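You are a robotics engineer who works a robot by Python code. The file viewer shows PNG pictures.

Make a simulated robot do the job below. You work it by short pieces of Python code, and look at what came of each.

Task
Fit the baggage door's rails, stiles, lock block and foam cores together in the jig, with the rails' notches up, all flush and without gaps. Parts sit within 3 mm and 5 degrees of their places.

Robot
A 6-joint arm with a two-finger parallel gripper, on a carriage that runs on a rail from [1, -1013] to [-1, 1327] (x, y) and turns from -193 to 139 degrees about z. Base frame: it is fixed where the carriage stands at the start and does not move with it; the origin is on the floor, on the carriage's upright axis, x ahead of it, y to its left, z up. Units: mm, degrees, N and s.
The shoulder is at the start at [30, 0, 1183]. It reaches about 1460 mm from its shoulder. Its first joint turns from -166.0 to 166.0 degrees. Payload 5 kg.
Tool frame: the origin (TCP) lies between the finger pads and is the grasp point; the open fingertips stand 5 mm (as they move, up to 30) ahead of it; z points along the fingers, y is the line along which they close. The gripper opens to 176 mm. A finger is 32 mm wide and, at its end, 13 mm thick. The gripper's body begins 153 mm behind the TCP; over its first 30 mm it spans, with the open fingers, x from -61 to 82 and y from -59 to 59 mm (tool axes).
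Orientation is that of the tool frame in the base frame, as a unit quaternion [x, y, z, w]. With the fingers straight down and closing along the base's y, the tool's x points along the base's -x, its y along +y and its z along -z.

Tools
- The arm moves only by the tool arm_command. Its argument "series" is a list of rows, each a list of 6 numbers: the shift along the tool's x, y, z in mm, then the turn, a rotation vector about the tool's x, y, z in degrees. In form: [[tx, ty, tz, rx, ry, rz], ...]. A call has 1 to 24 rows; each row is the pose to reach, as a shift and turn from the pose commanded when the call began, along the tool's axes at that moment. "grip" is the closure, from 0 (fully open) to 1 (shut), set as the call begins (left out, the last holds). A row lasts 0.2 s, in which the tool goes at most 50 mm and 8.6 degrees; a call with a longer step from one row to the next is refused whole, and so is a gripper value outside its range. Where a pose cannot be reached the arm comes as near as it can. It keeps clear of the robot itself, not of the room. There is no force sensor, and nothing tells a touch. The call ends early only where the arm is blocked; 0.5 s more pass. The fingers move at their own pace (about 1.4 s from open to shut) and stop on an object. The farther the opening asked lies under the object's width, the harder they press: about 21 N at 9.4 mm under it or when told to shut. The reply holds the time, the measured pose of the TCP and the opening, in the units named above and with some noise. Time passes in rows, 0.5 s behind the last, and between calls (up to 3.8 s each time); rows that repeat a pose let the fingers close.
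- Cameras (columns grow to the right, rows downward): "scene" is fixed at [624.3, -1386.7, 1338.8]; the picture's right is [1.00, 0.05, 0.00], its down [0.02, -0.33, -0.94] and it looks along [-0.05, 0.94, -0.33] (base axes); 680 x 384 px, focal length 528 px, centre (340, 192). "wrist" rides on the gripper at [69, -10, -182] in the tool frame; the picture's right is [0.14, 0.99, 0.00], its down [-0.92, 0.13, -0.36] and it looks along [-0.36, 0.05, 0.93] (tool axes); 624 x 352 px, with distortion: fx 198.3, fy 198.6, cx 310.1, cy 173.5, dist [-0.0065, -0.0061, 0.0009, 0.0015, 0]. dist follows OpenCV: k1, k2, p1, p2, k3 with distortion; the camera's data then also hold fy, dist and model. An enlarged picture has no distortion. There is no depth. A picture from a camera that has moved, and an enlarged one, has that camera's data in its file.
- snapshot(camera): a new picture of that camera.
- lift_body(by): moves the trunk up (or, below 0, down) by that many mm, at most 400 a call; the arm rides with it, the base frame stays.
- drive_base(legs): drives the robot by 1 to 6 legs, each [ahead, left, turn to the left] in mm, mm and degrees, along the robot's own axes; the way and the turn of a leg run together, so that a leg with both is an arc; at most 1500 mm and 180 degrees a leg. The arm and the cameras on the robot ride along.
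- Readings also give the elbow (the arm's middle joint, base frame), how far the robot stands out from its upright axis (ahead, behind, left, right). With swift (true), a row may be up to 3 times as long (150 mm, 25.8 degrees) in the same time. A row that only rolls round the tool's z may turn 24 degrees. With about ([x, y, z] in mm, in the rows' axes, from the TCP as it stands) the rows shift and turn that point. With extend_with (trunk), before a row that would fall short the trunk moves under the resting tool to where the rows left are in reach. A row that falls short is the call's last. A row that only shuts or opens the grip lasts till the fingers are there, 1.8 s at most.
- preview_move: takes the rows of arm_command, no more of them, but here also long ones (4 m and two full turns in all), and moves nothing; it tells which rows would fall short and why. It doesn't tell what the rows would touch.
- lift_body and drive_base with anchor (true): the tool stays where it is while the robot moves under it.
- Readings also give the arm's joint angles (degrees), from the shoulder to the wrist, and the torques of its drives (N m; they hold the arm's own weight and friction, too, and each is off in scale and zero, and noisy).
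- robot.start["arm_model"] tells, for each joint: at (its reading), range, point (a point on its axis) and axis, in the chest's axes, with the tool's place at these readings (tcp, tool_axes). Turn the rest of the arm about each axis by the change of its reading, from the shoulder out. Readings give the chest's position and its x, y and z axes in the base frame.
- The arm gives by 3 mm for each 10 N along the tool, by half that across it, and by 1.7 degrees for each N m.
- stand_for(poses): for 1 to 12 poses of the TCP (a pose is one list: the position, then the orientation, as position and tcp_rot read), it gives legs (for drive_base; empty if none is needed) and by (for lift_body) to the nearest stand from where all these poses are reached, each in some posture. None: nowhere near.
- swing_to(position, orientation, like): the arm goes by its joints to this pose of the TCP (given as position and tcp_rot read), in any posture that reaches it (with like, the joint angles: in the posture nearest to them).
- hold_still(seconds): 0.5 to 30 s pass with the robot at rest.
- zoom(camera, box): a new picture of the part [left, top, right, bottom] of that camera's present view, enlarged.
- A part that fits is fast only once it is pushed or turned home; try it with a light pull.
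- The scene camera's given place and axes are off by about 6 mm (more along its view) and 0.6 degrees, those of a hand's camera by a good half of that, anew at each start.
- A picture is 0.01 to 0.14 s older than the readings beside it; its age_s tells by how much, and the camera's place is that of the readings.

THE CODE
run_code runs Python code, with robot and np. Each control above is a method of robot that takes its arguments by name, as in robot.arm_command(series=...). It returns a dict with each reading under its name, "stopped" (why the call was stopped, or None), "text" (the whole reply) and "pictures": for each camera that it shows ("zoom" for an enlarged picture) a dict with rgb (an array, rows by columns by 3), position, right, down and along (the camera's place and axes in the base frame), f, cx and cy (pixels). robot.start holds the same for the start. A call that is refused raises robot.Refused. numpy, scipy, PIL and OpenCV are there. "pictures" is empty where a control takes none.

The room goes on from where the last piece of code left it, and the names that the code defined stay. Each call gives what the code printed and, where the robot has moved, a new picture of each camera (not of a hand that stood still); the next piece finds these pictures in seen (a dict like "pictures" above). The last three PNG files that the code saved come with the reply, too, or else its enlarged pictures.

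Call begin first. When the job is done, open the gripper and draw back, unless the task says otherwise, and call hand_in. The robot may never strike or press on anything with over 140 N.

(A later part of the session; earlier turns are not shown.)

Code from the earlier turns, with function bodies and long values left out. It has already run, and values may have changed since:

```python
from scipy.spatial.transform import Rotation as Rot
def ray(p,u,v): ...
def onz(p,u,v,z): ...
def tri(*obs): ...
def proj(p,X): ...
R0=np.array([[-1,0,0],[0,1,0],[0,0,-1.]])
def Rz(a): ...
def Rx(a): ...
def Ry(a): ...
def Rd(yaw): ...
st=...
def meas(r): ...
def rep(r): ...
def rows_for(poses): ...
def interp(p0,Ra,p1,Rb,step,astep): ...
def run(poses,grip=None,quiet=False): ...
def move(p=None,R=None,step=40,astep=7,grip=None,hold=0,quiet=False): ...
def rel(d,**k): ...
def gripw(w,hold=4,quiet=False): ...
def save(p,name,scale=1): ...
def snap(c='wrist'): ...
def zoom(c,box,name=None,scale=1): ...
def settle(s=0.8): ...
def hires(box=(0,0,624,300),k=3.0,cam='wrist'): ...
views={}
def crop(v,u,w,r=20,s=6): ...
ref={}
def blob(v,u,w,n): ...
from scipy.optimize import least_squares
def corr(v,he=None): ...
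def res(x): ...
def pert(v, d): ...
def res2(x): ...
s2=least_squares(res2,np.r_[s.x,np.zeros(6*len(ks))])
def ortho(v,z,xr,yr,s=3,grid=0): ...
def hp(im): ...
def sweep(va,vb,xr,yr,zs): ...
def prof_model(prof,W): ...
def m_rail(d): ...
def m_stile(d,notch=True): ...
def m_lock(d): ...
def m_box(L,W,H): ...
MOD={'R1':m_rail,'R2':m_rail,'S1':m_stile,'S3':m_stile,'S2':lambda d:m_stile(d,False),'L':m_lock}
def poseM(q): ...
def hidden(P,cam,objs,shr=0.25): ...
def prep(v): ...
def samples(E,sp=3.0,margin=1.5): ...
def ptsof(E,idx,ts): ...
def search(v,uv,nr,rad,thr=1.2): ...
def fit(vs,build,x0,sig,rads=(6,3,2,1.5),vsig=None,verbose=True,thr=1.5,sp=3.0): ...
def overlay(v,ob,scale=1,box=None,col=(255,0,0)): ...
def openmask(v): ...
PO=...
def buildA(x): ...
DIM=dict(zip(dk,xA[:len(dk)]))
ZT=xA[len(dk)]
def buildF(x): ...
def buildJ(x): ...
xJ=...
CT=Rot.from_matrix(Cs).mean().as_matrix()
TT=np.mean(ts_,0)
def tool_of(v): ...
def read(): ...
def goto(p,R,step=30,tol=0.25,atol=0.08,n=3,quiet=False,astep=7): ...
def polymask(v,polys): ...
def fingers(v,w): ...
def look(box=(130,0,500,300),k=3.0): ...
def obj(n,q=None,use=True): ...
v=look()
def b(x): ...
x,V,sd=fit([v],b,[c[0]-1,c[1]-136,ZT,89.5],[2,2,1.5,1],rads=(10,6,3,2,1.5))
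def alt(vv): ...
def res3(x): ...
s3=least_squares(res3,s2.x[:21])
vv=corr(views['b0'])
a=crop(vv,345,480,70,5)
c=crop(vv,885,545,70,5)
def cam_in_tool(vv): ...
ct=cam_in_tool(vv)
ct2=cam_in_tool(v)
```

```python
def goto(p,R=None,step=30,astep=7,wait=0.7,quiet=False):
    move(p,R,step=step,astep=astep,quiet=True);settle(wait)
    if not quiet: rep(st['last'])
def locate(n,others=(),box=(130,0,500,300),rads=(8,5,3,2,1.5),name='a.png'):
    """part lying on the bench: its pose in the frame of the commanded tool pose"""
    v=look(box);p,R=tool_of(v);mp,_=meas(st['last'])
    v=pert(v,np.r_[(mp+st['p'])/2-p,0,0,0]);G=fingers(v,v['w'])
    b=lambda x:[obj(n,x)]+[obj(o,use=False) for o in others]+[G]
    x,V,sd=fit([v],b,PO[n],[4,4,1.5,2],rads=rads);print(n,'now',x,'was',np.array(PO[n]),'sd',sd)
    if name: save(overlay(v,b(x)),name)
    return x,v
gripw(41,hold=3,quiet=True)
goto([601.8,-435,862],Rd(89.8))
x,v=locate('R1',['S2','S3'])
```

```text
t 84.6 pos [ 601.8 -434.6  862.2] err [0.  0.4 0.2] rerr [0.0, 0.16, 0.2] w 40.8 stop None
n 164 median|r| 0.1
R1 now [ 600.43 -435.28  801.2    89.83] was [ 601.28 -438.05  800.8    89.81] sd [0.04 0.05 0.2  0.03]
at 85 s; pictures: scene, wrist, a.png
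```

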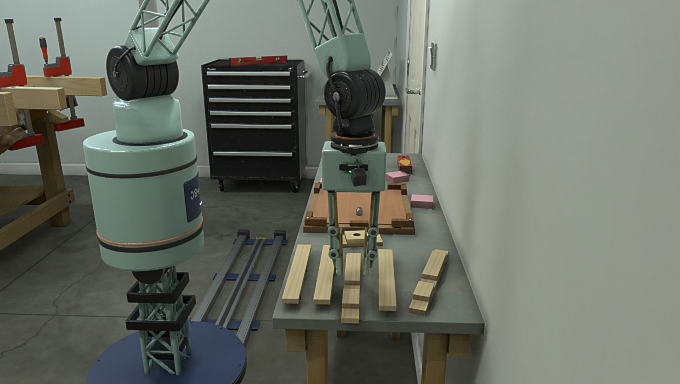

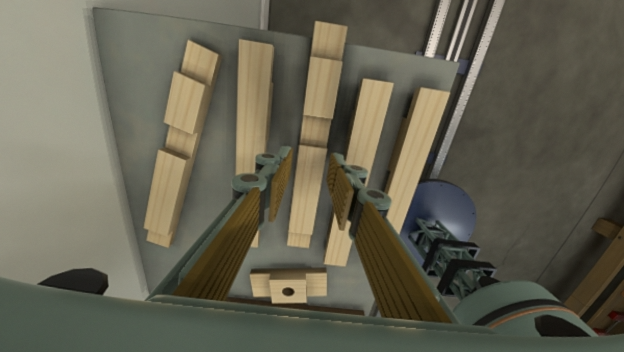

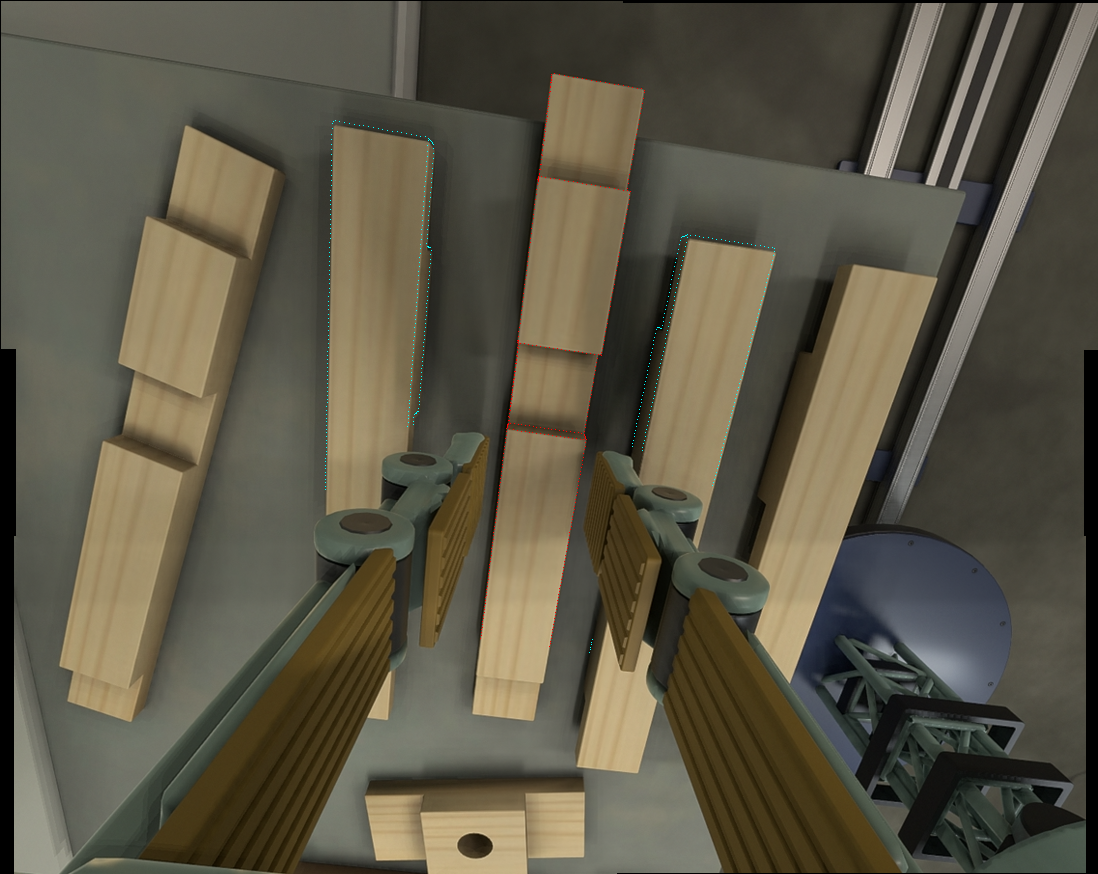

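```python
goto([601.0,-432.5,834.5],Rd(89.8),step=10)
zoom('scene',[300,230,410,320],'a.png')
gripw(15,hold=5);settle(0.5);print(st['last']['grip_width'])
goto([601.0,-432.5,880],step=12)
print(st['last']['joint torques'])
def held_guess(q,p=None,R=None):
    """pose in tool frame"""
    t,Rq=poseM(q);p=st['p'] if p is None else p;R=st['R'] if R is None else R
    return R.T@(t-p),R.T@Rq
H=held_guess([601.0,-435.3,801.2,89.8],np.array([601.0,-432.5,834.5]),Rd(89.8))
def fit_held(v,n,H,sig=(2,1,1.5,1,1,1),rads=(8,5,3,2,1.5),extra=()):
    p,R=tool_of(v);G=fingers(v,v['w'])
    def HH(x): return H[0]+x[:3],H[1]@Rot.from_rotvec(x[3:],degrees=True).as_matrix()
    def b(x):
        t,Q=HH(x);return [(n,(p+R@t,R@Q),*MOD[n](DIM),True),G]
    x,V,sd=fit([v],b,np.zeros(6),sig,rads=rads,sp=2.0);print('held d',x,'sd',sd)
    return HH(x),b(x)
v=look((200,0,440,310),k=3.5)
H,ob=fit_held(v,'R1',H);print(H[0],Rot.from_matrix(R0@H[1]).as_euler('zyx',degrees=True))
save(overlay(v,ob),'b.png')
```

```text
t 86.3 pos [ 600.  -432.9  835.6] err [-1.  -0.4  1.1] rerr [0.0, 0.16, 0.2] w 40.3 stop None
t 87.6 pos [ 599.9 -432.   835.1] err [-1.1  0.5  0.6] rerr [0.0, 0.16, 0.2] w 32.1 stop None
32.1
t 90.1 pos [ 600.7 -431.   880.8] err [-0.3  1.5  0.8] rerr [0.0, 0.16, 0.2] w 32.1 stop None
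[-0.14, -64.11, 1.0, -10.48, 0.2, 0.36, 0.4]
n 212 median|r| 0.1
held d [ 0.92  0.13 -0.03 -0.28  0.02 -0.14] sd [0.03 0.07 0.23 0.21 0.12 0.02]
[ 3.72  0.12 33.27] [-0.14  0.02 -0.28]
at 90 s; pictures: scene, wrist, a.png, b.png
```

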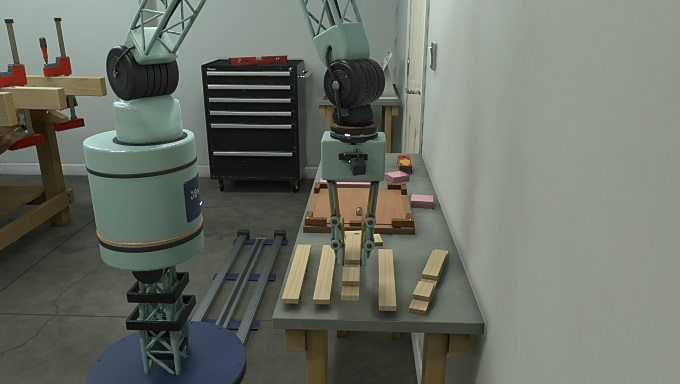

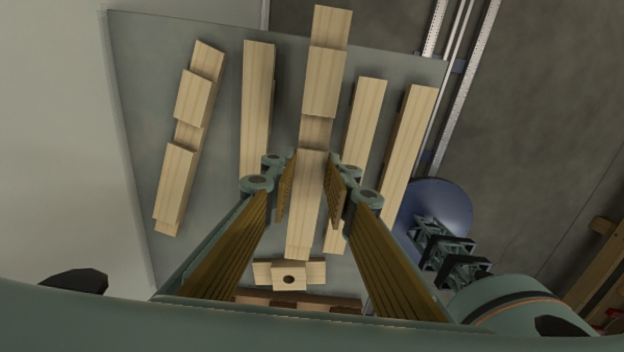

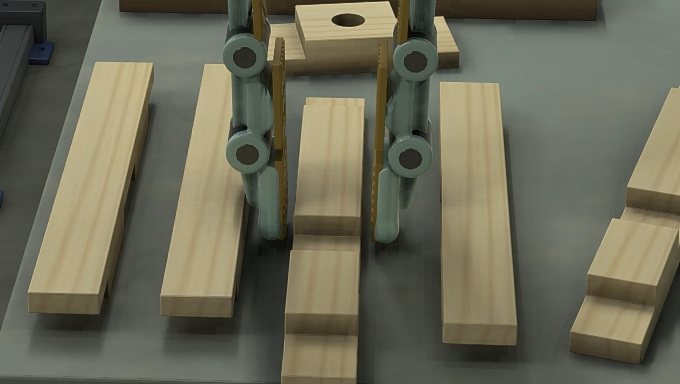

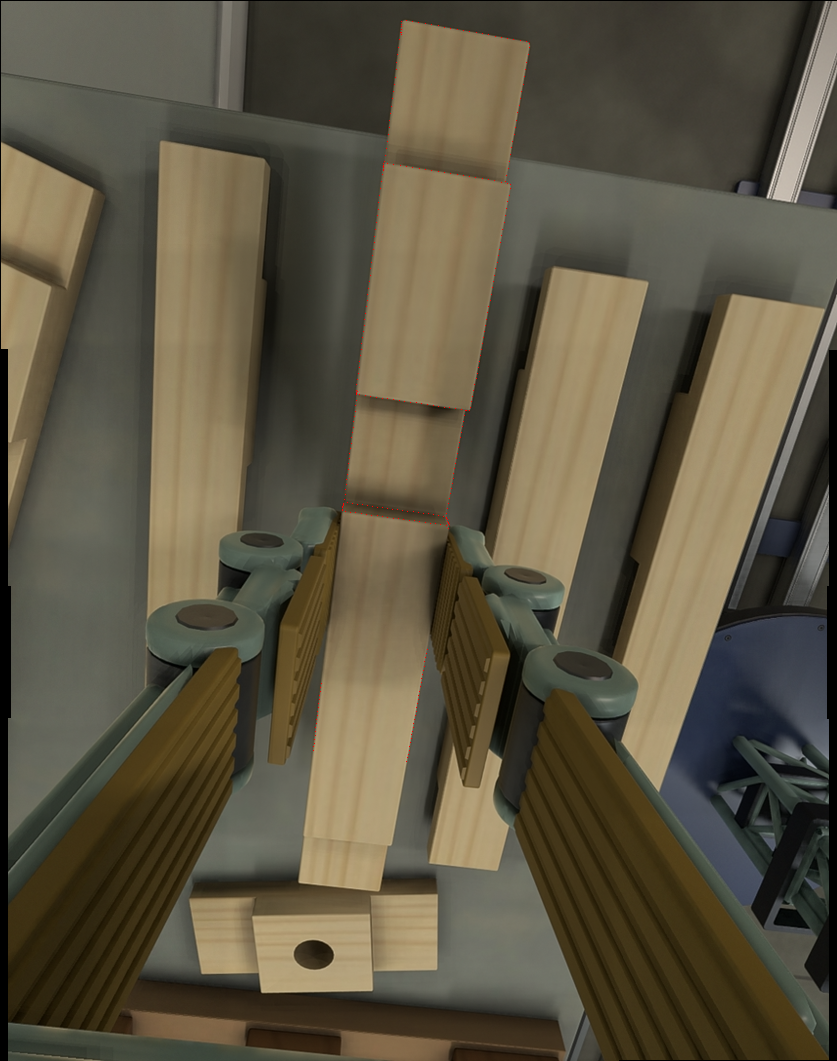

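```python
def fingers(v,w):
    p,R=tool_of(v);bx=[]
    for s in(-1,1):
        for (y0,y1,z0,z1,xx) in((w/2-0.5,w/2+17,-10,31,17.5),(w/2+0.3,w/2+29,-70,0,21),(min(w/2+6,30),max(w/2+29,58),-160,-65,21)):
            a=sorted([s*y0,s*y1]);bx.append(((-xx,a[0],z0),(xx,a[1],z1)))
    bx.append(((-61,-59,-260),(40,59,-153)))
    return ('G',(p,R),np.zeros((0,2,3)),bx,False)
JIG=buildJ(xJ)[0];JC=np.array([xJ[0],xJ[1],xJ[3]]);JY=xJ[2]
def jp(dx,dy,dz=0): return JC+Rz(JY)@np.array([dx,dy,dz])
TG=dict(R1=[*jp(-106.1,0),90+JY],R2=[*jp(106.1,0),90+JY],L=[*jp(0,-76),90+JY],S1=[*jp(0,-120),JY],S3=[*jp(0,-32),JY],S2=[*jp(0,120),JY])
placed={}
def world_objs(use=True): return [JIG]+[(n,poseM(q),*MOD[n](DIM),use) for n,q in placed.items()]
def q_of(t,R):
    y,p,r=Rot.from_matrix(R).as_euler('ZYX',degrees=True);return np.r_[t,y,p,r]
def align_view(n,H,box=(130,0,500,310),k=3.0,name='a.png',rads=(8,5,3,2,1.5),hs=(0.7,0.4,0.5,0.3,0.3,0.3),useplaced=True,v=None):
    """camera pose from the jig, held part in the camera: gives part pose in the jig's (base) frame"""
    if v is None: v=look(box,k)
    p,R=tool_of(v);mp,_=meas(st['last']);v=pert(v,np.r_[(mp+st['p'])/2-p,0,0,0]);prep(v)
    p,R=tool_of(v);G=fingers(v,v['w']);W=[JIG]+[(m,poseM(q),*MOD[m](DIM),useplaced) for m,q in placed.items()]
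    def HH(x): return H[0]+x[6:9],H[1]@Rot.from_rotvec(x[9:12],degrees=True).as_matrix()
    c=p+R@np.array([0,0,40.])
    def T(x): 
        Q=Rot.from_rotvec(x[3:6],degrees=True).as_matrix();return Q,c-Q@c+x[:3]   # world as seen = Q*world+d
    def b(x):
        Q,d=T(x);t,Rh=HH(x)
        o=[(m,(Q@a+d,Q@A),E,bx,u) for m,(a,A),E,bx,u in W]+[G]
        if n: o.append((n,(p+R@t,R@Rh),*MOD[n](DIM),True))
        return o
    x,V,sd=fit([v],b,np.zeros(12),np.r_[1.5,1.5,1.5,.25,.25,.25,hs],rads=rads,sp=2.0)
    Q,d=T(x);H2=HH(x);tp,tR=Q.T@(p-d),Q.T@R
    q=q_of(tp+tR@H2[0],tR@H2[1])
    print('cam d',x[:6],'held d',x[6:]);print('tool',tp,'part',q)
    if name: save(overlay(v,b(x)),name)
    st['v']=v;st['ob']=b(x);st['tool']=(tp,tR)
    return q,H2
def tool_for(q,H):
    t,Rq=poseM(q);R=Rq@H[1].T;return t-R@H[0],R
def correct(q,want,gain=1.0,tilt=True,step=6):
    """q: measured part pose, want: wanted part pose"""
    t,Rq=poseM(q if tilt else q[:4]);t2,R2=poseM(want);D=R2@Rq.T
    tp=st['tool'][0];dp=(t2+D@(tp-t))-tp
    goto(st['p']+dp,D@st['R'],step=step,quiet=True)
def up(q,z): return [q[0],q[1],z,q[3]]
def perr(q,n):
    e=q[:4]-np.array(TG[n]);e[3]=(e[3]+90)%180-90;print('ERR',n,'dx %.2f dy %.2f height %.2f yaw %.2f'%tuple(e),'tilt',q[4:]);return e
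move([601,-432.5,905],step=20,quiet=True)
p,R=tool_for(up(TG['R1'],870),H);move(p,Rd(90+JY+0.14),step=30,quiet=True)
p,R=tool_for(up(TG['R1'],843),H);goto(p,Rd(90+JY+0.14),step=10)
q,H=align_view('R1',H);perr(q,'R1')
```

```text
t 96.0 pos [504.   -8.  875.5] err [-1.1   0.01 -0.77] rerr [-0.0, 0.16, -0.26] w 32.1 stop None
n 507 median|r| 0.11
cam d [-0.79 -0.5   0.25 -0.06 -0.08 -0.03] held d [ 0.06 -0.06 -0.11  0.   -0.05  0.01]
tool [505.4   -7.55 875.63] part [505.27 -11.31 842.47  89.72  -0.06  -0.17]
ERR R1 dx 0.44 dy 0.41 height 21.62 yaw -0.24 tilt [-0.06 -0.17]
at 96 s; pictures: scene, wrist, a.png
```

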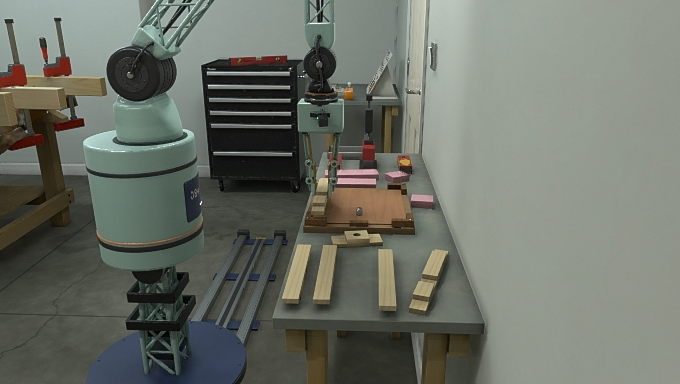

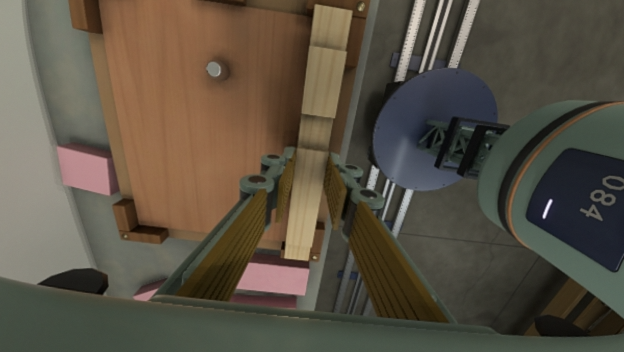

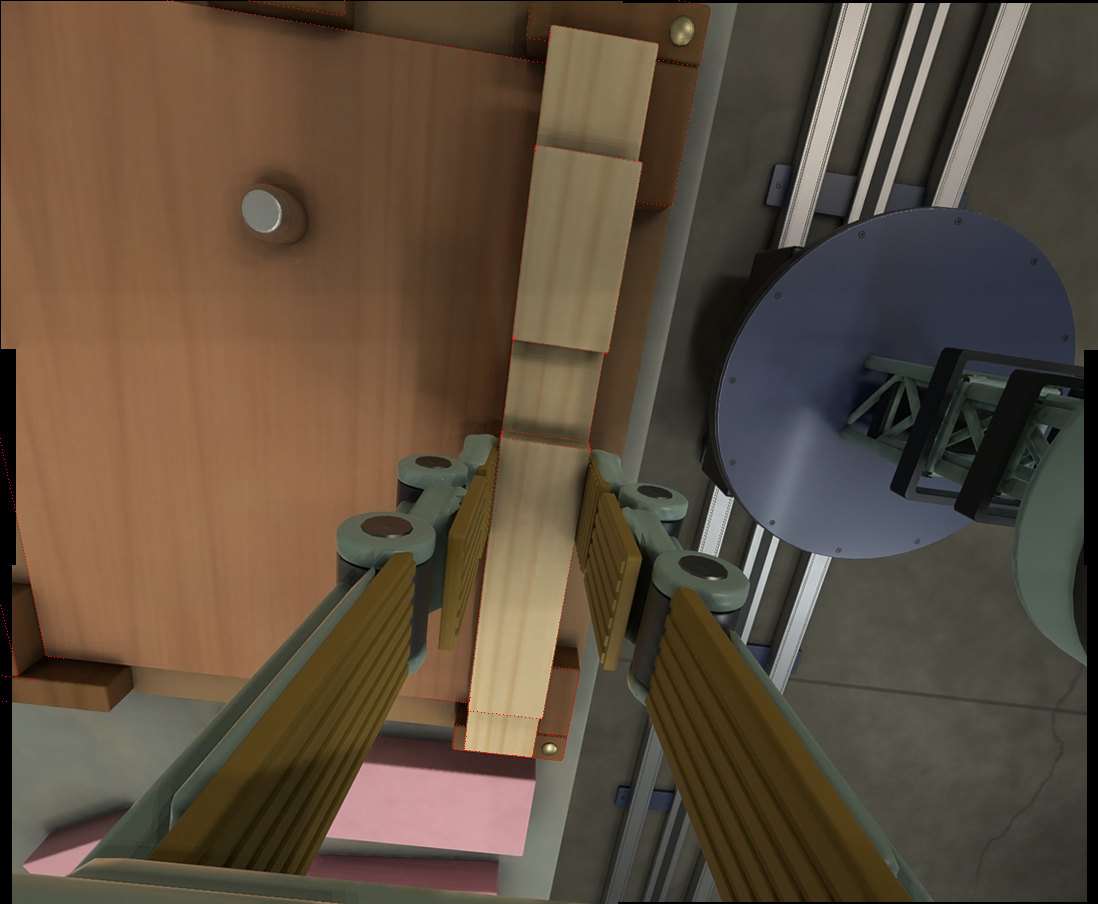

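```python
def want(n,z,dx=0,dy=0,dyaw=0): q=TG[n];return [q[0]+dx,q[1]+dy,z,q[3]+dyaw]
correct(q,want('R1',838.5,dx=0.8))
q,H=align_view('R1',H,box=(90,0,460,310));perr(q,'R1')
```

```text
n 677 median|r| 0.11
cam d [-0.82  0.61 -0.05  0.02 -0.   -0.02] held d [-0.02  0.01  0.08 -0.01  0.02 -0.02]
tool [506.34  -8.49 872.06] part [506.25 -12.24 838.81  90.22  -0.03  -0.2 ]
ERR R1 dx 1.43 dy -0.52 height 17.96 yaw 0.26 tilt [-0.03 -0.2 ]
at 97 s; pictures: scene, wrist, a.png
```

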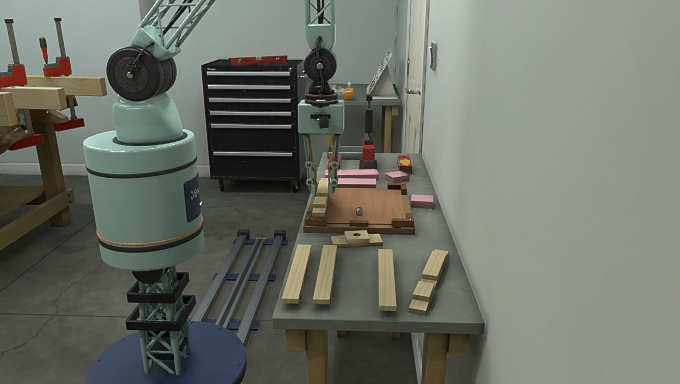

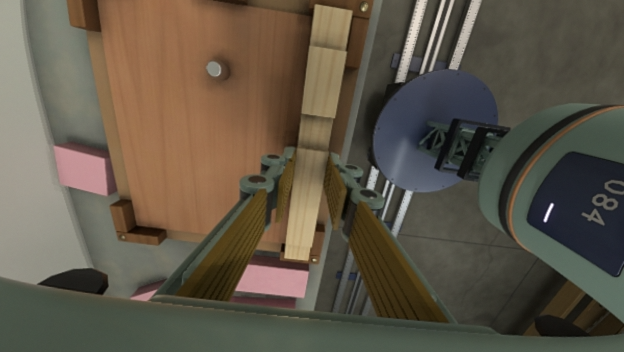

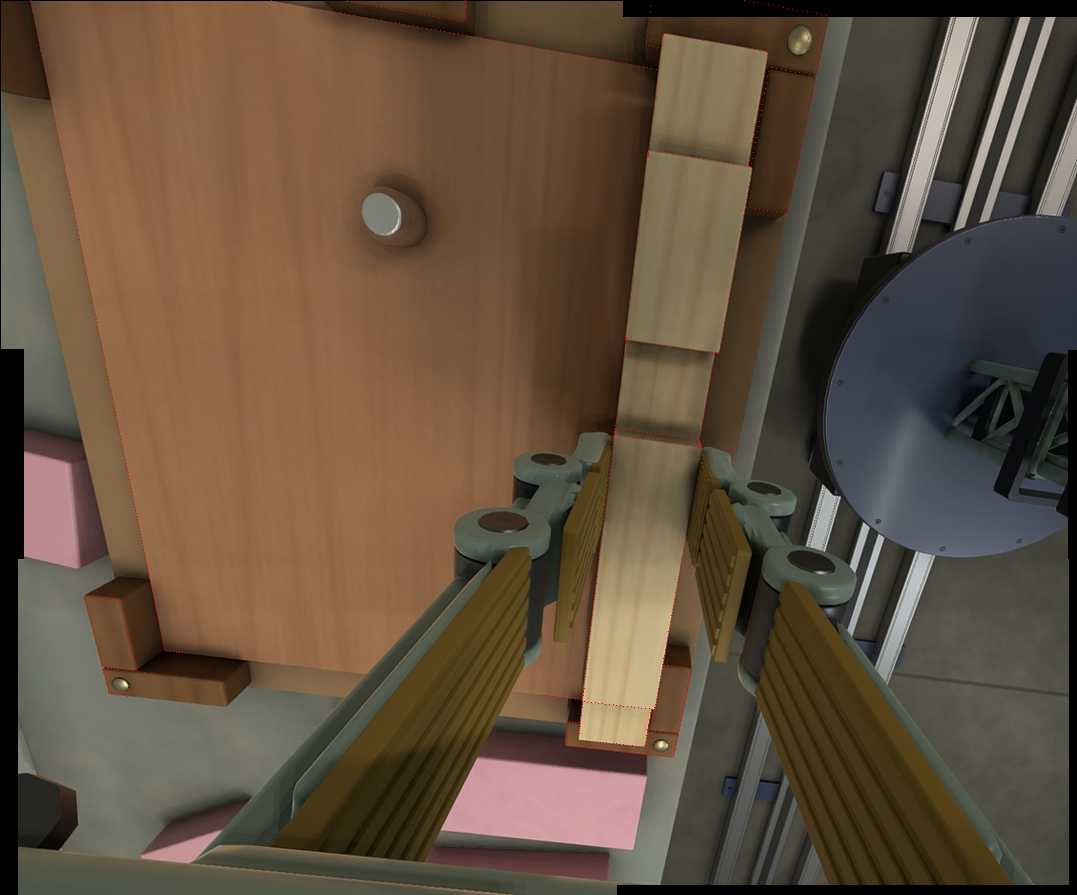

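```python
settle(2.0);rep(st['last'])
q,H=align_view('R1',H,box=(90,0,460,310),name=None);perr(q,'R1')
correct(q,want('R1',838.3,dx=0.9));settle(1.0);rep(st['last'])
q,H=align_view('R1',H,box=(90,0,460,310),name=None);perr(q,'R1')
```

```text
t 99.3 pos [505.6  -7.4 871.7] err [ 0.06  0.99 -0.6 ] rerr [0.06, -0.17, -0.09] w 32.1 stop None
n 678 median|r| 0.11
cam d [-0.78  0.62 -0.05  0.02 -0.   -0.02] held d [-0.   -0.    0.01 -0.01 -0.    0.  ]
tool [506.36  -8.5  872.05] part [506.26 -12.25 838.8   90.22  -0.03  -0.2 ]
ERR R1 dx 1.44 dy -0.52 height 17.95 yaw 0.26 tilt [-0.03 -0.2 ]
t 101.5 pos [504.6  -7.2 872.1] err [-0.53  0.65  0.3 ] rerr [0.09, -0.38, 0.18] w 32.1 stop None
n 673 median|r| 0.11
cam d [-1.41 -0.03  0.1  -0.   -0.04 -0.08] held d [ 0.   -0.01  0.    0.01 -0.   -0.  ]
tool [506.31  -7.49 871.84] part [506.23 -11.24 838.59  90.22  -0.03  -0.2 ]
ERR R1 dx 1.41 dy 0.48 height 17.74 yaw 0.26 tilt [-0.03 -0.2 ]
at 101 s; pictures: scene, wrist, 298_zoom.png, 299_zoom.png, 300_zoom.png
```

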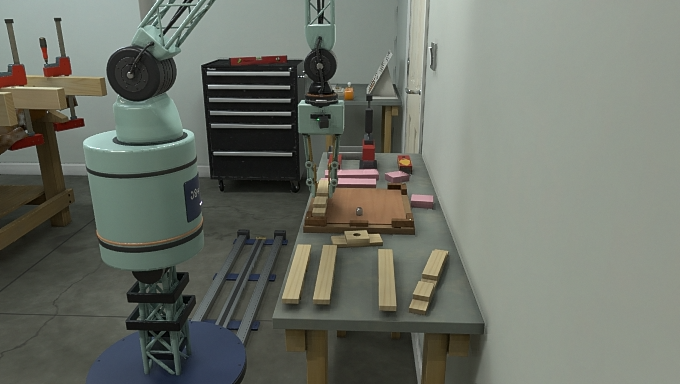

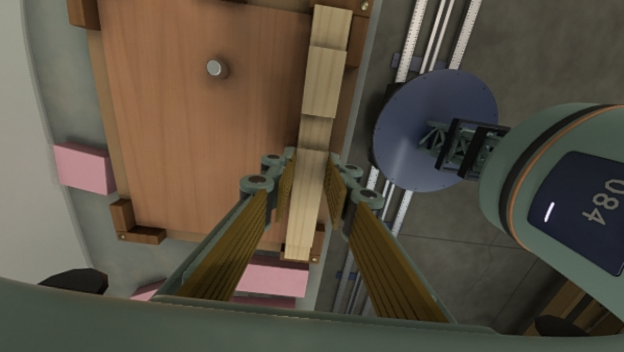

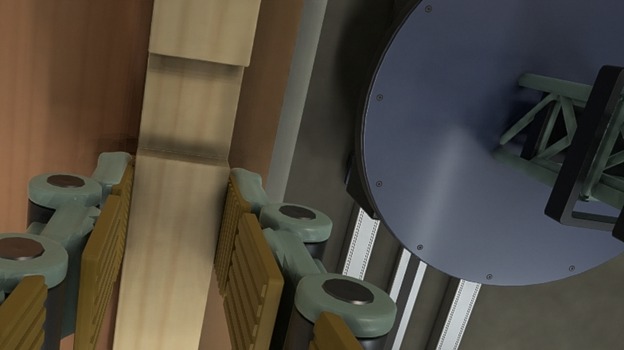

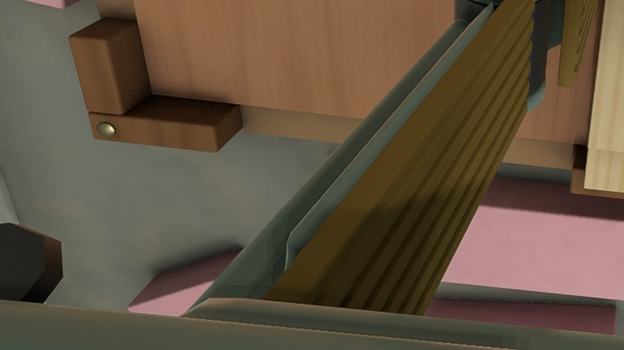

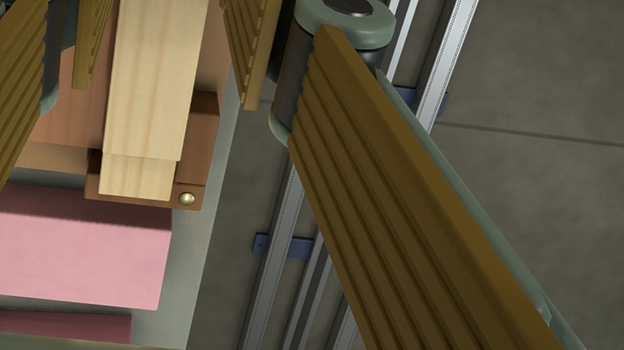

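```python
import io,contextlib
def quiet_call(f,*a,**k):
    with contextlib.redirect_stdout(io.StringIO()): return f(*a,**k)
def yawof(R): return np.degrees(np.arctan2(-R[1,0],-R[0,0]))
def probe(tag=''):
    global H
    q,H=quiet_call(align_view,'R1',H,box=(170,0,400,290),k=2.7,name=None,rads=(4,2,1.5))
    tp,tR=st['tool'];print(tag,'cmd',st['p'],round(yawof(st['R']),2),'tool-cmd',tp-st['p'],Rot.from_matrix(tR@st['R'].T).as_rotvec(degrees=True),'part',q,st['last']['joint angles'])
    return q
q=probe()
for d,a in[((0,0,0),0),((0,-0.25,0),0),((0,-0.25,0),0),((0,0,0),-0.15),((0,0,0),-0.15),((0,0,1.5),0),((0,0,-1.5),0),((0,0,0),0)]:
    goto(st['p']+np.array(d),Rz(a)@st['R'],quiet=True);q=probe(str((d,a)))
save(st['v'],'a.png',0.5)
```

```text
cmd [505.13  -7.85 871.8 ] 90.07 tool-cmd [ 1.05  0.32 -0.02] [ 0.16 -0.43  0.29] part [506.19 -11.3  838.52  90.21  -0.07  -0.33] [0.9, 37.0, 0.0, 142.5, -1.7, 0.6, -89.4]
((0, 0, 0), 0) cmd [505.13  -7.85 871.8 ] 90.07 tool-cmd [1.05 0.3  0.  ] [ 0.17 -0.43  0.29] part [506.19 -11.3  838.53  90.21  -0.08  -0.35] [0.9, 37.0, 0.0, 142.5, -1.7, 0.6, -89.4]
((0, -0.25, 0), 0) cmd [505.13  -8.1  871.8 ] 90.07 tool-cmd [ 0.67 -0.05 -0.23] [ 0.04 -0.21  0.05] part [505.68 -11.97 838.31  89.98   0.06  -0.14] [1.0, 37.0, 0.0, 142.5, -1.8, 0.6, -89.5]
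((0, -0.25, 0), 0) cmd [505.13  -8.35 871.8 ] 90.07 tool-cmd [ 0.7   0.19 -0.24] [ 0.04 -0.19  0.05] part [505.68 -11.98 838.3   89.98   0.05  -0.11] [1.0, 37.0, 0.0, 142.5, -1.8, 0.6, -89.5]
((0, 0, 0), -0.15) cmd [505.13  -8.35 871.8 ] 89.92 tool-cmd [ 1.26  0.02 -0.29] [ 0.05  0.09 -0.03] part [506.06 -12.16 838.26  89.74   0.04   0.18] [1.0, 37.1, 0.0, 142.1, -1.6, 1.4, -89.2]
((0, 0, 0), -0.15) cmd [505.13  -8.35 871.8 ] 89.77 tool-cmd [ 1.26 -0.02 -0.33] [0.07 0.09 0.11] part [506.06 -12.18 838.22  89.74   0.01   0.19] [1.0, 37.1, 0.0, 142.1, -1.6, 1.4, -89.2]
((0, 0, 1.5), 0) cmd [505.13  -8.35 873.3 ] 89.77 tool-cmd [ 1.26 -0.02 -1.08] [0.07 0.11 0.12] part [506.05 -12.18 838.98  89.74   0.02   0.22] [1.0, 37.0, 0.0, 142.1, -1.6, 1.5, -89.2]
((0, 0, -1.5), 0) cmd [505.13  -8.35 871.8 ] 89.77 tool-cmd [ 1.31 -0.09 -0.9 ] [0.12 0.08 0.09] part [506.11 -12.22 837.65  89.72  -0.04   0.19] [1.0, 37.1, 0.0, 142.1, -1.6, 1.4, -89.2]
((0, 0, 0), 0) cmd [505.13  -8.35 871.8 ] 89.77 tool-cmd [ 1.29 -0.02 -0.83] [0.09 0.09 0.1 ] part [506.09 -12.18 837.72  89.72  -0.     0.2 ] [1.0, 37.1, 0.0, 142.1, -1.6, 1.4, -89.2]
at 110 s; pictures: scene, wrist, a.png
```

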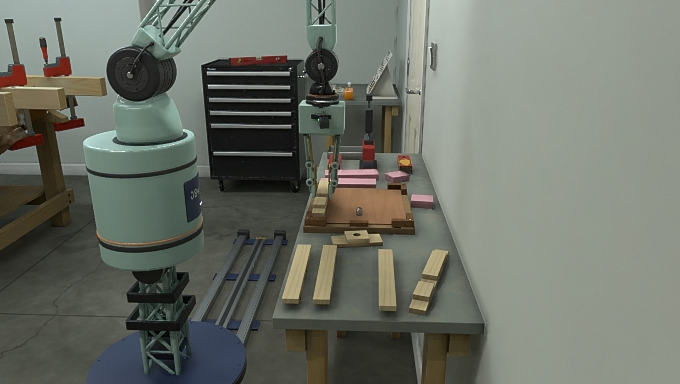

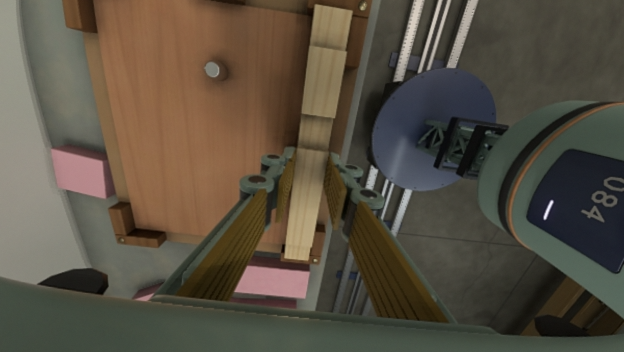

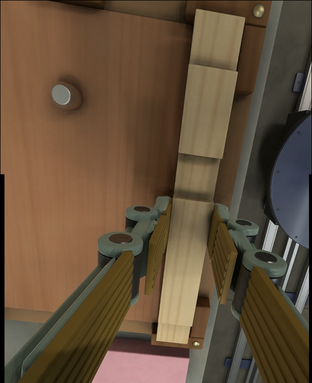

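```python
move(st['p']+[0,0,30],step=8,quiet=True)
goto([600,-12,1090],Rd(90),step=30)
r=robot.lift_body(by=-130);print(r['text'])
r=robot.drive_base(legs=[[0,-400,0]]);print(r['text'])
r=settle(1.0);st['p'],st['R']=meas(r);print(st['p'],yawof(st['R']))
```

```text
t 114.1 pos [ 600.   -12.  1090.2] err [0.  0.  0.2] rerr [-0.0, 0.0, -0.16] w 32.1 stop None
time: 116.2
position: [600.5, -11.1, 958.6]
tcp_rot: [-0.706, 0.708, -0.001, 0.0]
grip_width: 32.1
joint angles: [1.2, 19.6, 0.0, 125.0, 0.0, 35.4, -91.0]
joint torques: [-0.03, -42.97, 0.5, -14.08, 0.06, 0.32, 0.52]
elbow: [288.5, -5.9, 1650.2]
trunk travel left (down, up): [-20.0, 330.0]
robot x, y, heading: [1.1, -0.6, 0.2]
stands out: [659.0, 247.0, 1557.0, 1243.0]
chest position: [-0.7, 0.5, 1052.8]
chest axes: [[1.0, 0.0, -0.0001], [0.0, 1.0, 0.0], [0.0001, 0.0, 1.0]]
time: 118.9
position: [599.8, -411.8, 958.8]
tcp_rot: [0.707, -0.707, 0.0, 0.001]
grip_width: 32.1
joint angles: [1.1, 19.6, 0.0, 125.0, -0.2, 35.3, -90.9]
joint torques: [0.04, -42.04, 1.35, -13.77, 0.13, 0.23, 0.45]
elbow: [290.1, -406.1, 1647.7]
trunk travel left (down, up): [-20.0, 330.0]
robot x, y, heading: [-0.4, -403.6, 0.1]
stands out: [659.0, 247.0, 1960.0, 841.0]
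chest position: [0.4, -401.9, 1052.7]
chest axes: [[1.0, 0.004, 0.0], [-0.004, 1.0, 0.0], [0.0, 0.0, 1.0]]
[ 601.  -412.8  958.5] 90.0
at 120 s; pictures: scene, wrist
```

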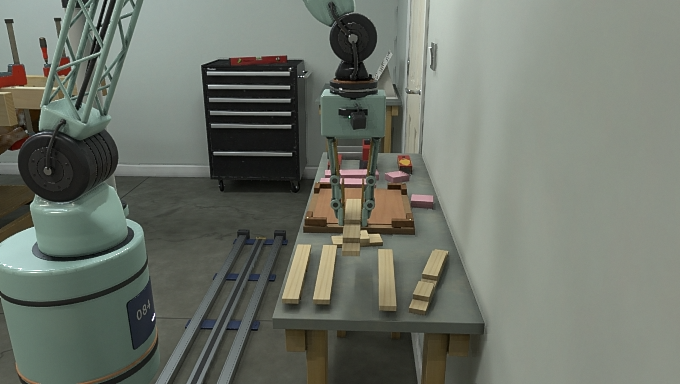

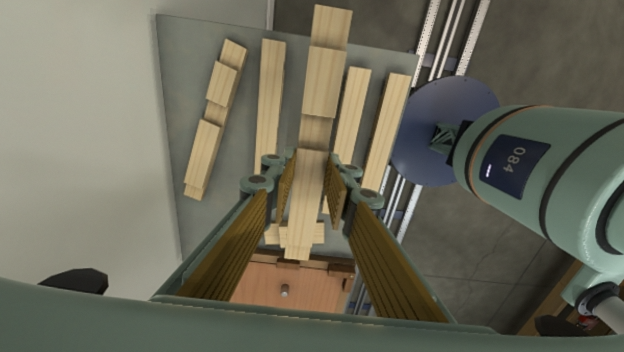

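```python
st['p']=np.array([600.4,-412.3,958.6]);st['R']=Rd(90)
p,R=tool_for(up(TG['R1'],880),H);move(p+[1,0,0],Rd(90+JY+0.14),step=30,quiet=True)
p,R=tool_for(up(TG['R1'],845),H);goto(p+[1,0,0],Rd(90+JY+0.14),step=10)
def probe(n,tag='',box=(130,0,430,290),k=2.7,name=None,rads=(4,2,1.5),**kw):
    global H
    q,H=quiet_call(align_view,n,H,box=box,k=k,name=name,rads=rads,**kw)
    tp,tR=st['tool'];print(tag,'cmd',st['p'],round(yawof(st['R']),2),'tool-cmd',tp-st['p'],Rot.from_matrix(tR@st['R'].T).as_rotvec(degrees=True),'H',H[0],Rot.from_matrix(R0@H[1]).as_euler('ZYX',degrees=True))
    perr(q,n);return q
q=probe('R1',rads=(8,5,3,2,1.5));print(st['last']['joint angles'])
for z in(841,838.5):
    correct(q,want('R1',z,dx=0.8));q=probe('R1',name='a.png')
```

```text
t 125.1 pos [504.1  -8.7 878.2] err [-1.93 -0.8  -0.05] rerr [0.08, -0.08, -0.01] w 32.1 stop None
 cmd [506.03  -7.9  878.25] 90.09 tool-cmd [-0.26 -1.46 -0.79] [ 0.05 -0.    0.  ] H [ 3.8   0.04 33.23] [-0.14 -0.04 -0.3 ]
ERR R1 dx 0.91 dy -1.42 height 23.38 yaw 0.00 tilt [-0.09 -0.3 ]
[-39.5, 28.6, 0.0, 122.6, -0.1, 28.7, -50.3]
 cmd [506.1   -6.43 875.02] 90.09 tool-cmd [-0.43 -1.45 -1.76] [ 0.1  -0.32  0.02] H [ 3.79  0.03 33.27] [-0.14 -0.01 -0.3 ]
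ERR R1 dx 0.83 dy 0.05 height 19.14 yaw 0.02 tilt [-0.01 -0.32]
 cmd [506.25  -6.47 873.53] 90.08 tool-cmd [-0.56 -1.29 -1.49] [ 0.06 -0.17  0.04] H [ 3.82  0.03 33.26] [-0.14 -0.02 -0.31]
ERR R1 dx 0.58 dy 0.10 height 17.94 yaw 0.03 tilt [0.03 0.15]
at 128 s; pictures: scene, wrist, a.png
```

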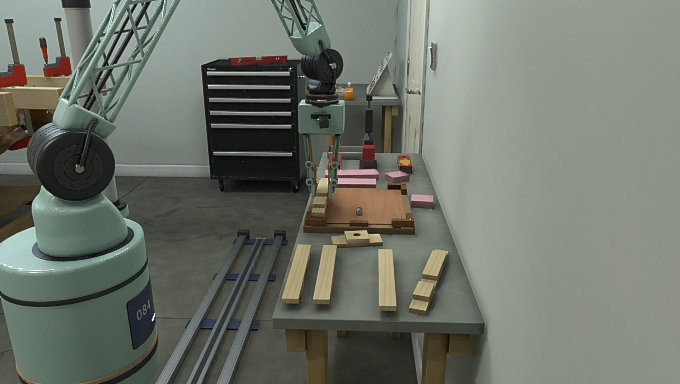

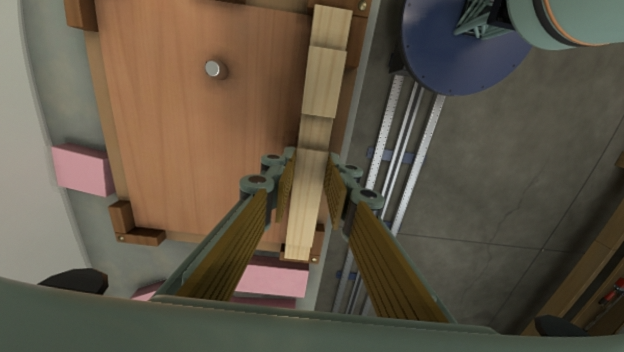

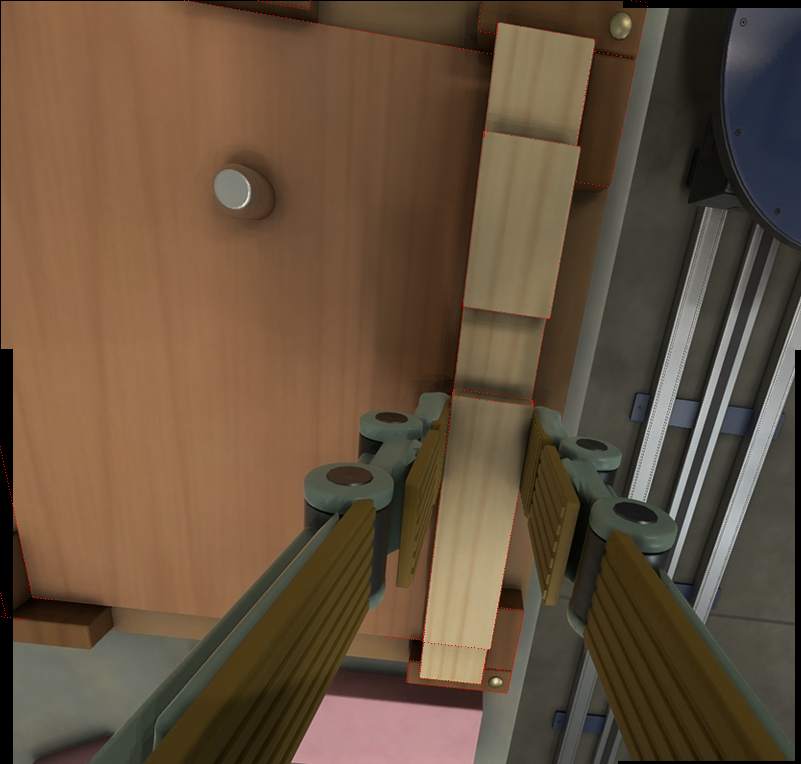

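```python
goto(st['p']+[0,0,-5.5],step=2,quiet=True);q=probe('R1',name='a.png')
```

```text
cmd [506.25  -6.47 868.03] 90.08 tool-cmd [-0.58 -0.84  0.14] [ 0.26 -0.21 -0.04] H [ 3.79  0.04 33.26] [-0.14 -0.14 -0.34]
ERR R1 dx 0.57 dy 0.70 height 14.06 yaw -0.06 tilt [-0.29  0.07]
at 129 s; pictures: scene, wrist, a.png
```

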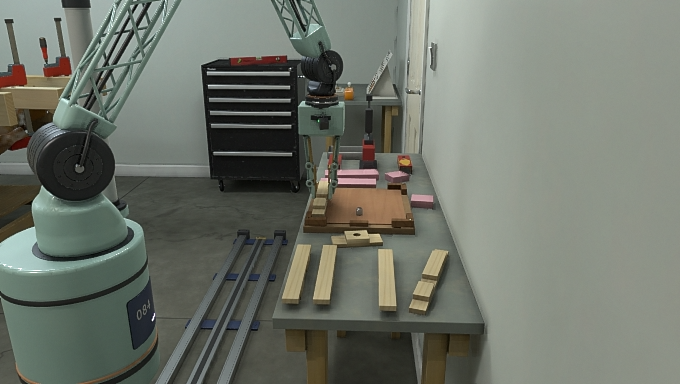

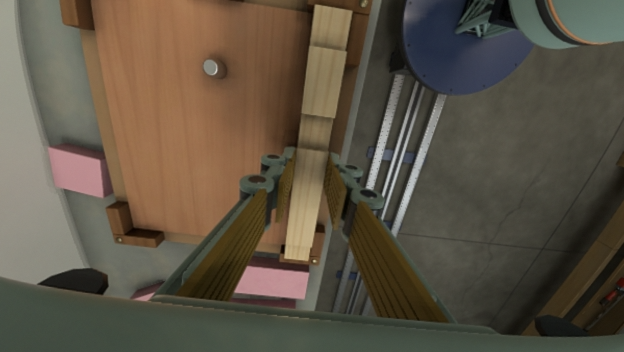

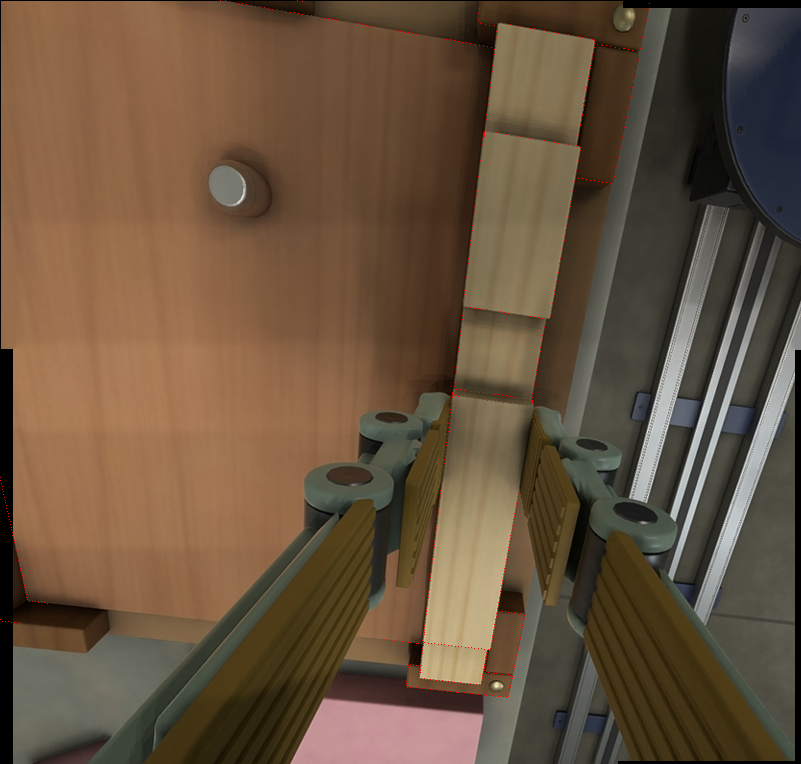

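```python
print(st['last']['joint torques'])
goto(st['p']+[0,0,4],step=2,quiet=True);q=probe('R1');print(st['last']['joint torques'])
correct(q,want('R1',837.6,dx=0.8,dy=-0.25),tilt=False);q=probe('R1',name='a.png')
```

```text
[-0.27, -50.73, 1.02, -11.77, 0.28, 0.01, 0.36]
 cmd [506.25  -6.47 872.03] 90.08 tool-cmd [ 0.08  0.09 -0.94] [ 0.13 -0.17  0.02] H [ 3.8   0.03 33.26] [-0.14 -0.15 -0.34]
ERR R1 dx 1.22 dy 1.54 height 16.98 yaw 0.00 tilt [-0.17  0.11]
[0.09, -50.81, 1.41, -11.02, 0.05, 0.4, 0.39]
 cmd [505.83  -8.27 871.8 ] 90.07 tool-cmd [ 0.64 -0.09 -0.96] [ 0.13 -0.17  0.03] H [ 3.81  0.05 33.25] [-0.14 -0.16 -0.33]
ERR R1 dx 1.34 dy -0.43 height 16.74 yaw 0.01 tilt [-0.17  0.13]
at 132 s; pictures: scene, wrist, a.png
```

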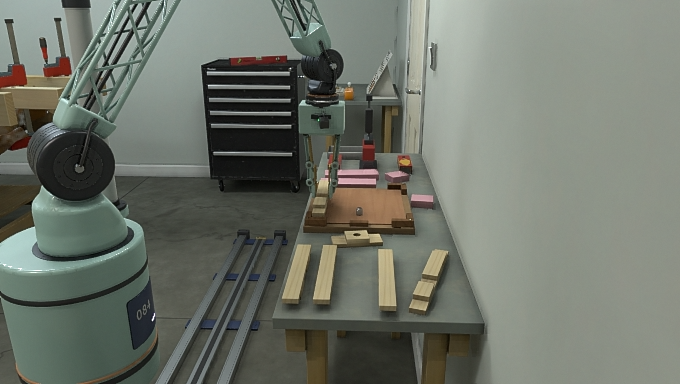

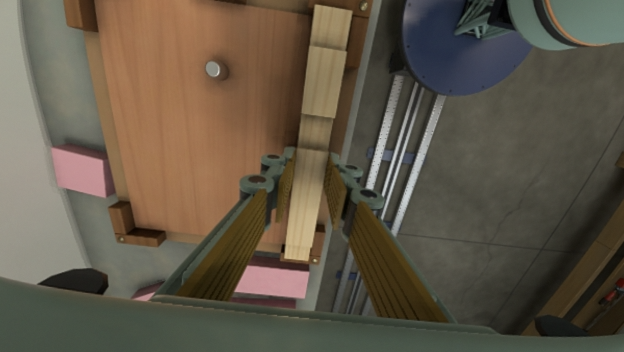

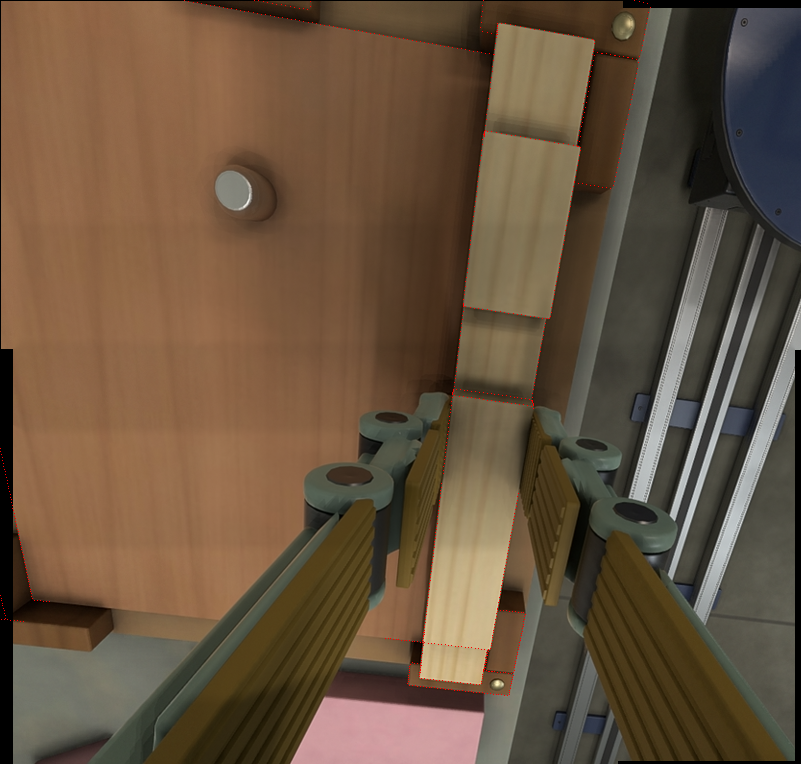

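```python
goto(st['p']+[0,0.8,6],step=3,quiet=True)
goto(st['p']+[0,0,-2],step=1,quiet=True);q=probe('R1')
for z in(839.5,838.3,837.3):
    correct(q,want('R1',z,dx=0.8,dy=-0.05),tilt=False,step=1);q=probe('R1',name='a.png')
```

```text
cmd [505.83  -7.47 875.8 ] 90.07 tool-cmd [ 0.62 -1.16 -0.49] [ 0.15 -0.12  0.03] H [ 3.8   0.03 33.21] [-0.14 -0.18 -0.34]
ERR R1 dx 1.31 dy -0.68 height 21.25 yaw 0.00 tilt [-0.22  0.16]
 cmd [505.32  -6.84 873.2 ] 90.07 tool-cmd [ 0.15 -0.69 -0.88] [ 0.13 -0.15  0.03] H [ 3.8   0.03 33.25] [-0.14 -0.16 -0.35]
ERR R1 dx 0.35 dy 0.41 height 18.22 yaw 0.00 tilt [-0.18  0.12]
 cmd [505.77  -7.29 872.43] 90.07 tool-cmd [ 0.69 -0.23 -0.42] [ 0.15 -0.17  0.02] H [ 3.8   0.02 33.25] [-0.14 -0.15 -0.33]
ERR R1 dx 1.36 dy 0.43 height 17.90 yaw -0.00 tilt [-0.19  0.12]
 cmd [505.21  -7.77 870.98] 90.07 tool-cmd [ 0.44 -0.63 -0.07] [ 0.07 -0.16  0.04] H [ 3.8   0.02 33.24] [-0.14 -0.15 -0.34]
ERR R1 dx 0.54 dy -0.50 height 16.82 yaw 0.01 tilt [-0.12  0.12]
at 139 s; pictures: scene, wrist, a.png
```

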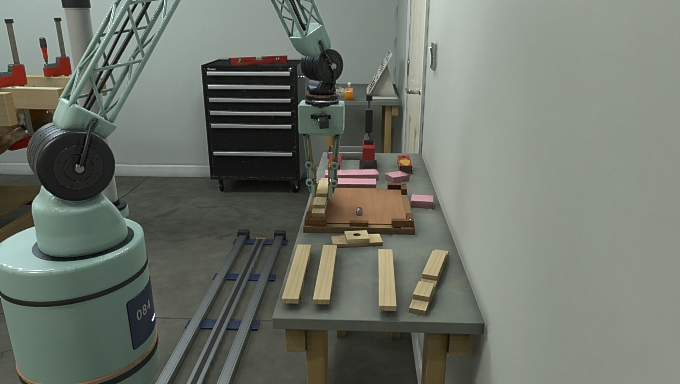

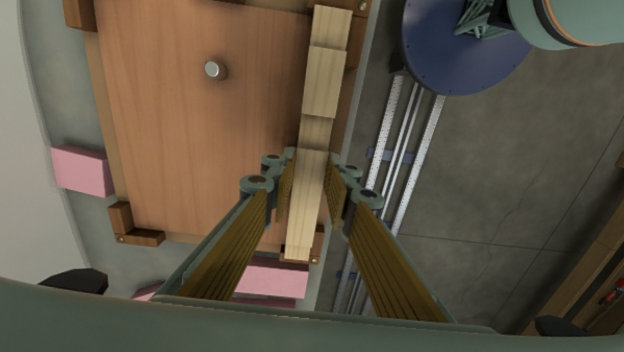

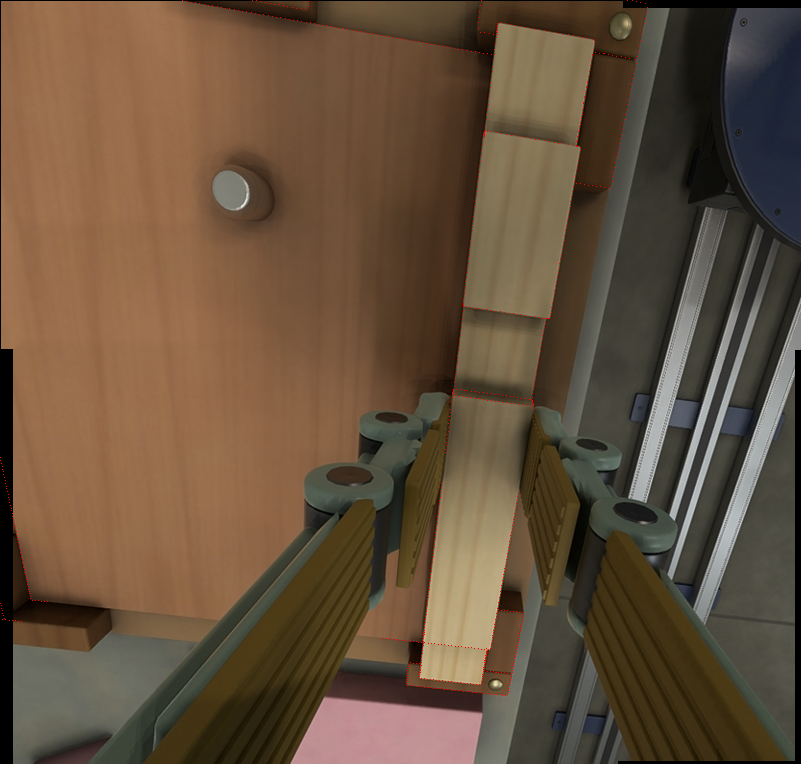

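```python
goto(st['p']+[0.1,0.2,-0.3],step=1,quiet=True);q=probe('R1')
e=q[:4]-TG['R1']
if abs(e[1])<0.5:
    goto(st['p']+[0,-0.3*e[1],-3],step=1,quiet=True);q=probe('R1',name='a.png')
else: save(st['v'],'a.png',0.5)
print(st['last']['joint torques'])
```

```text
cmd [505.31  -7.57 870.68] 90.07 tool-cmd [ 0.41 -0.83 -0.31] [ 0.1  -0.16  0.03] H [ 3.79  0.02 33.24] [-0.14 -0.15 -0.36]
ERR R1 dx 0.60 dy -0.48 height 16.29 yaw 0.01 tilt [-0.15  0.1 ]
 cmd [505.31  -7.43 867.68] 90.07 tool-cmd [ 0.42 -0.97 -0.38] [ 0.15 -0.17  0.02] H [ 3.8   0.07 33.26] [-0.15 -0.16 -0.25]
ERR R1 dx 0.58 dy -0.46 height 13.18 yaw -0.01 tilt [-0.2  0.2]
[0.46, -51.11, 0.87, -10.99, 0.13, 0.25, 0.39]
at 142 s; pictures: scene, wrist, a.png
```

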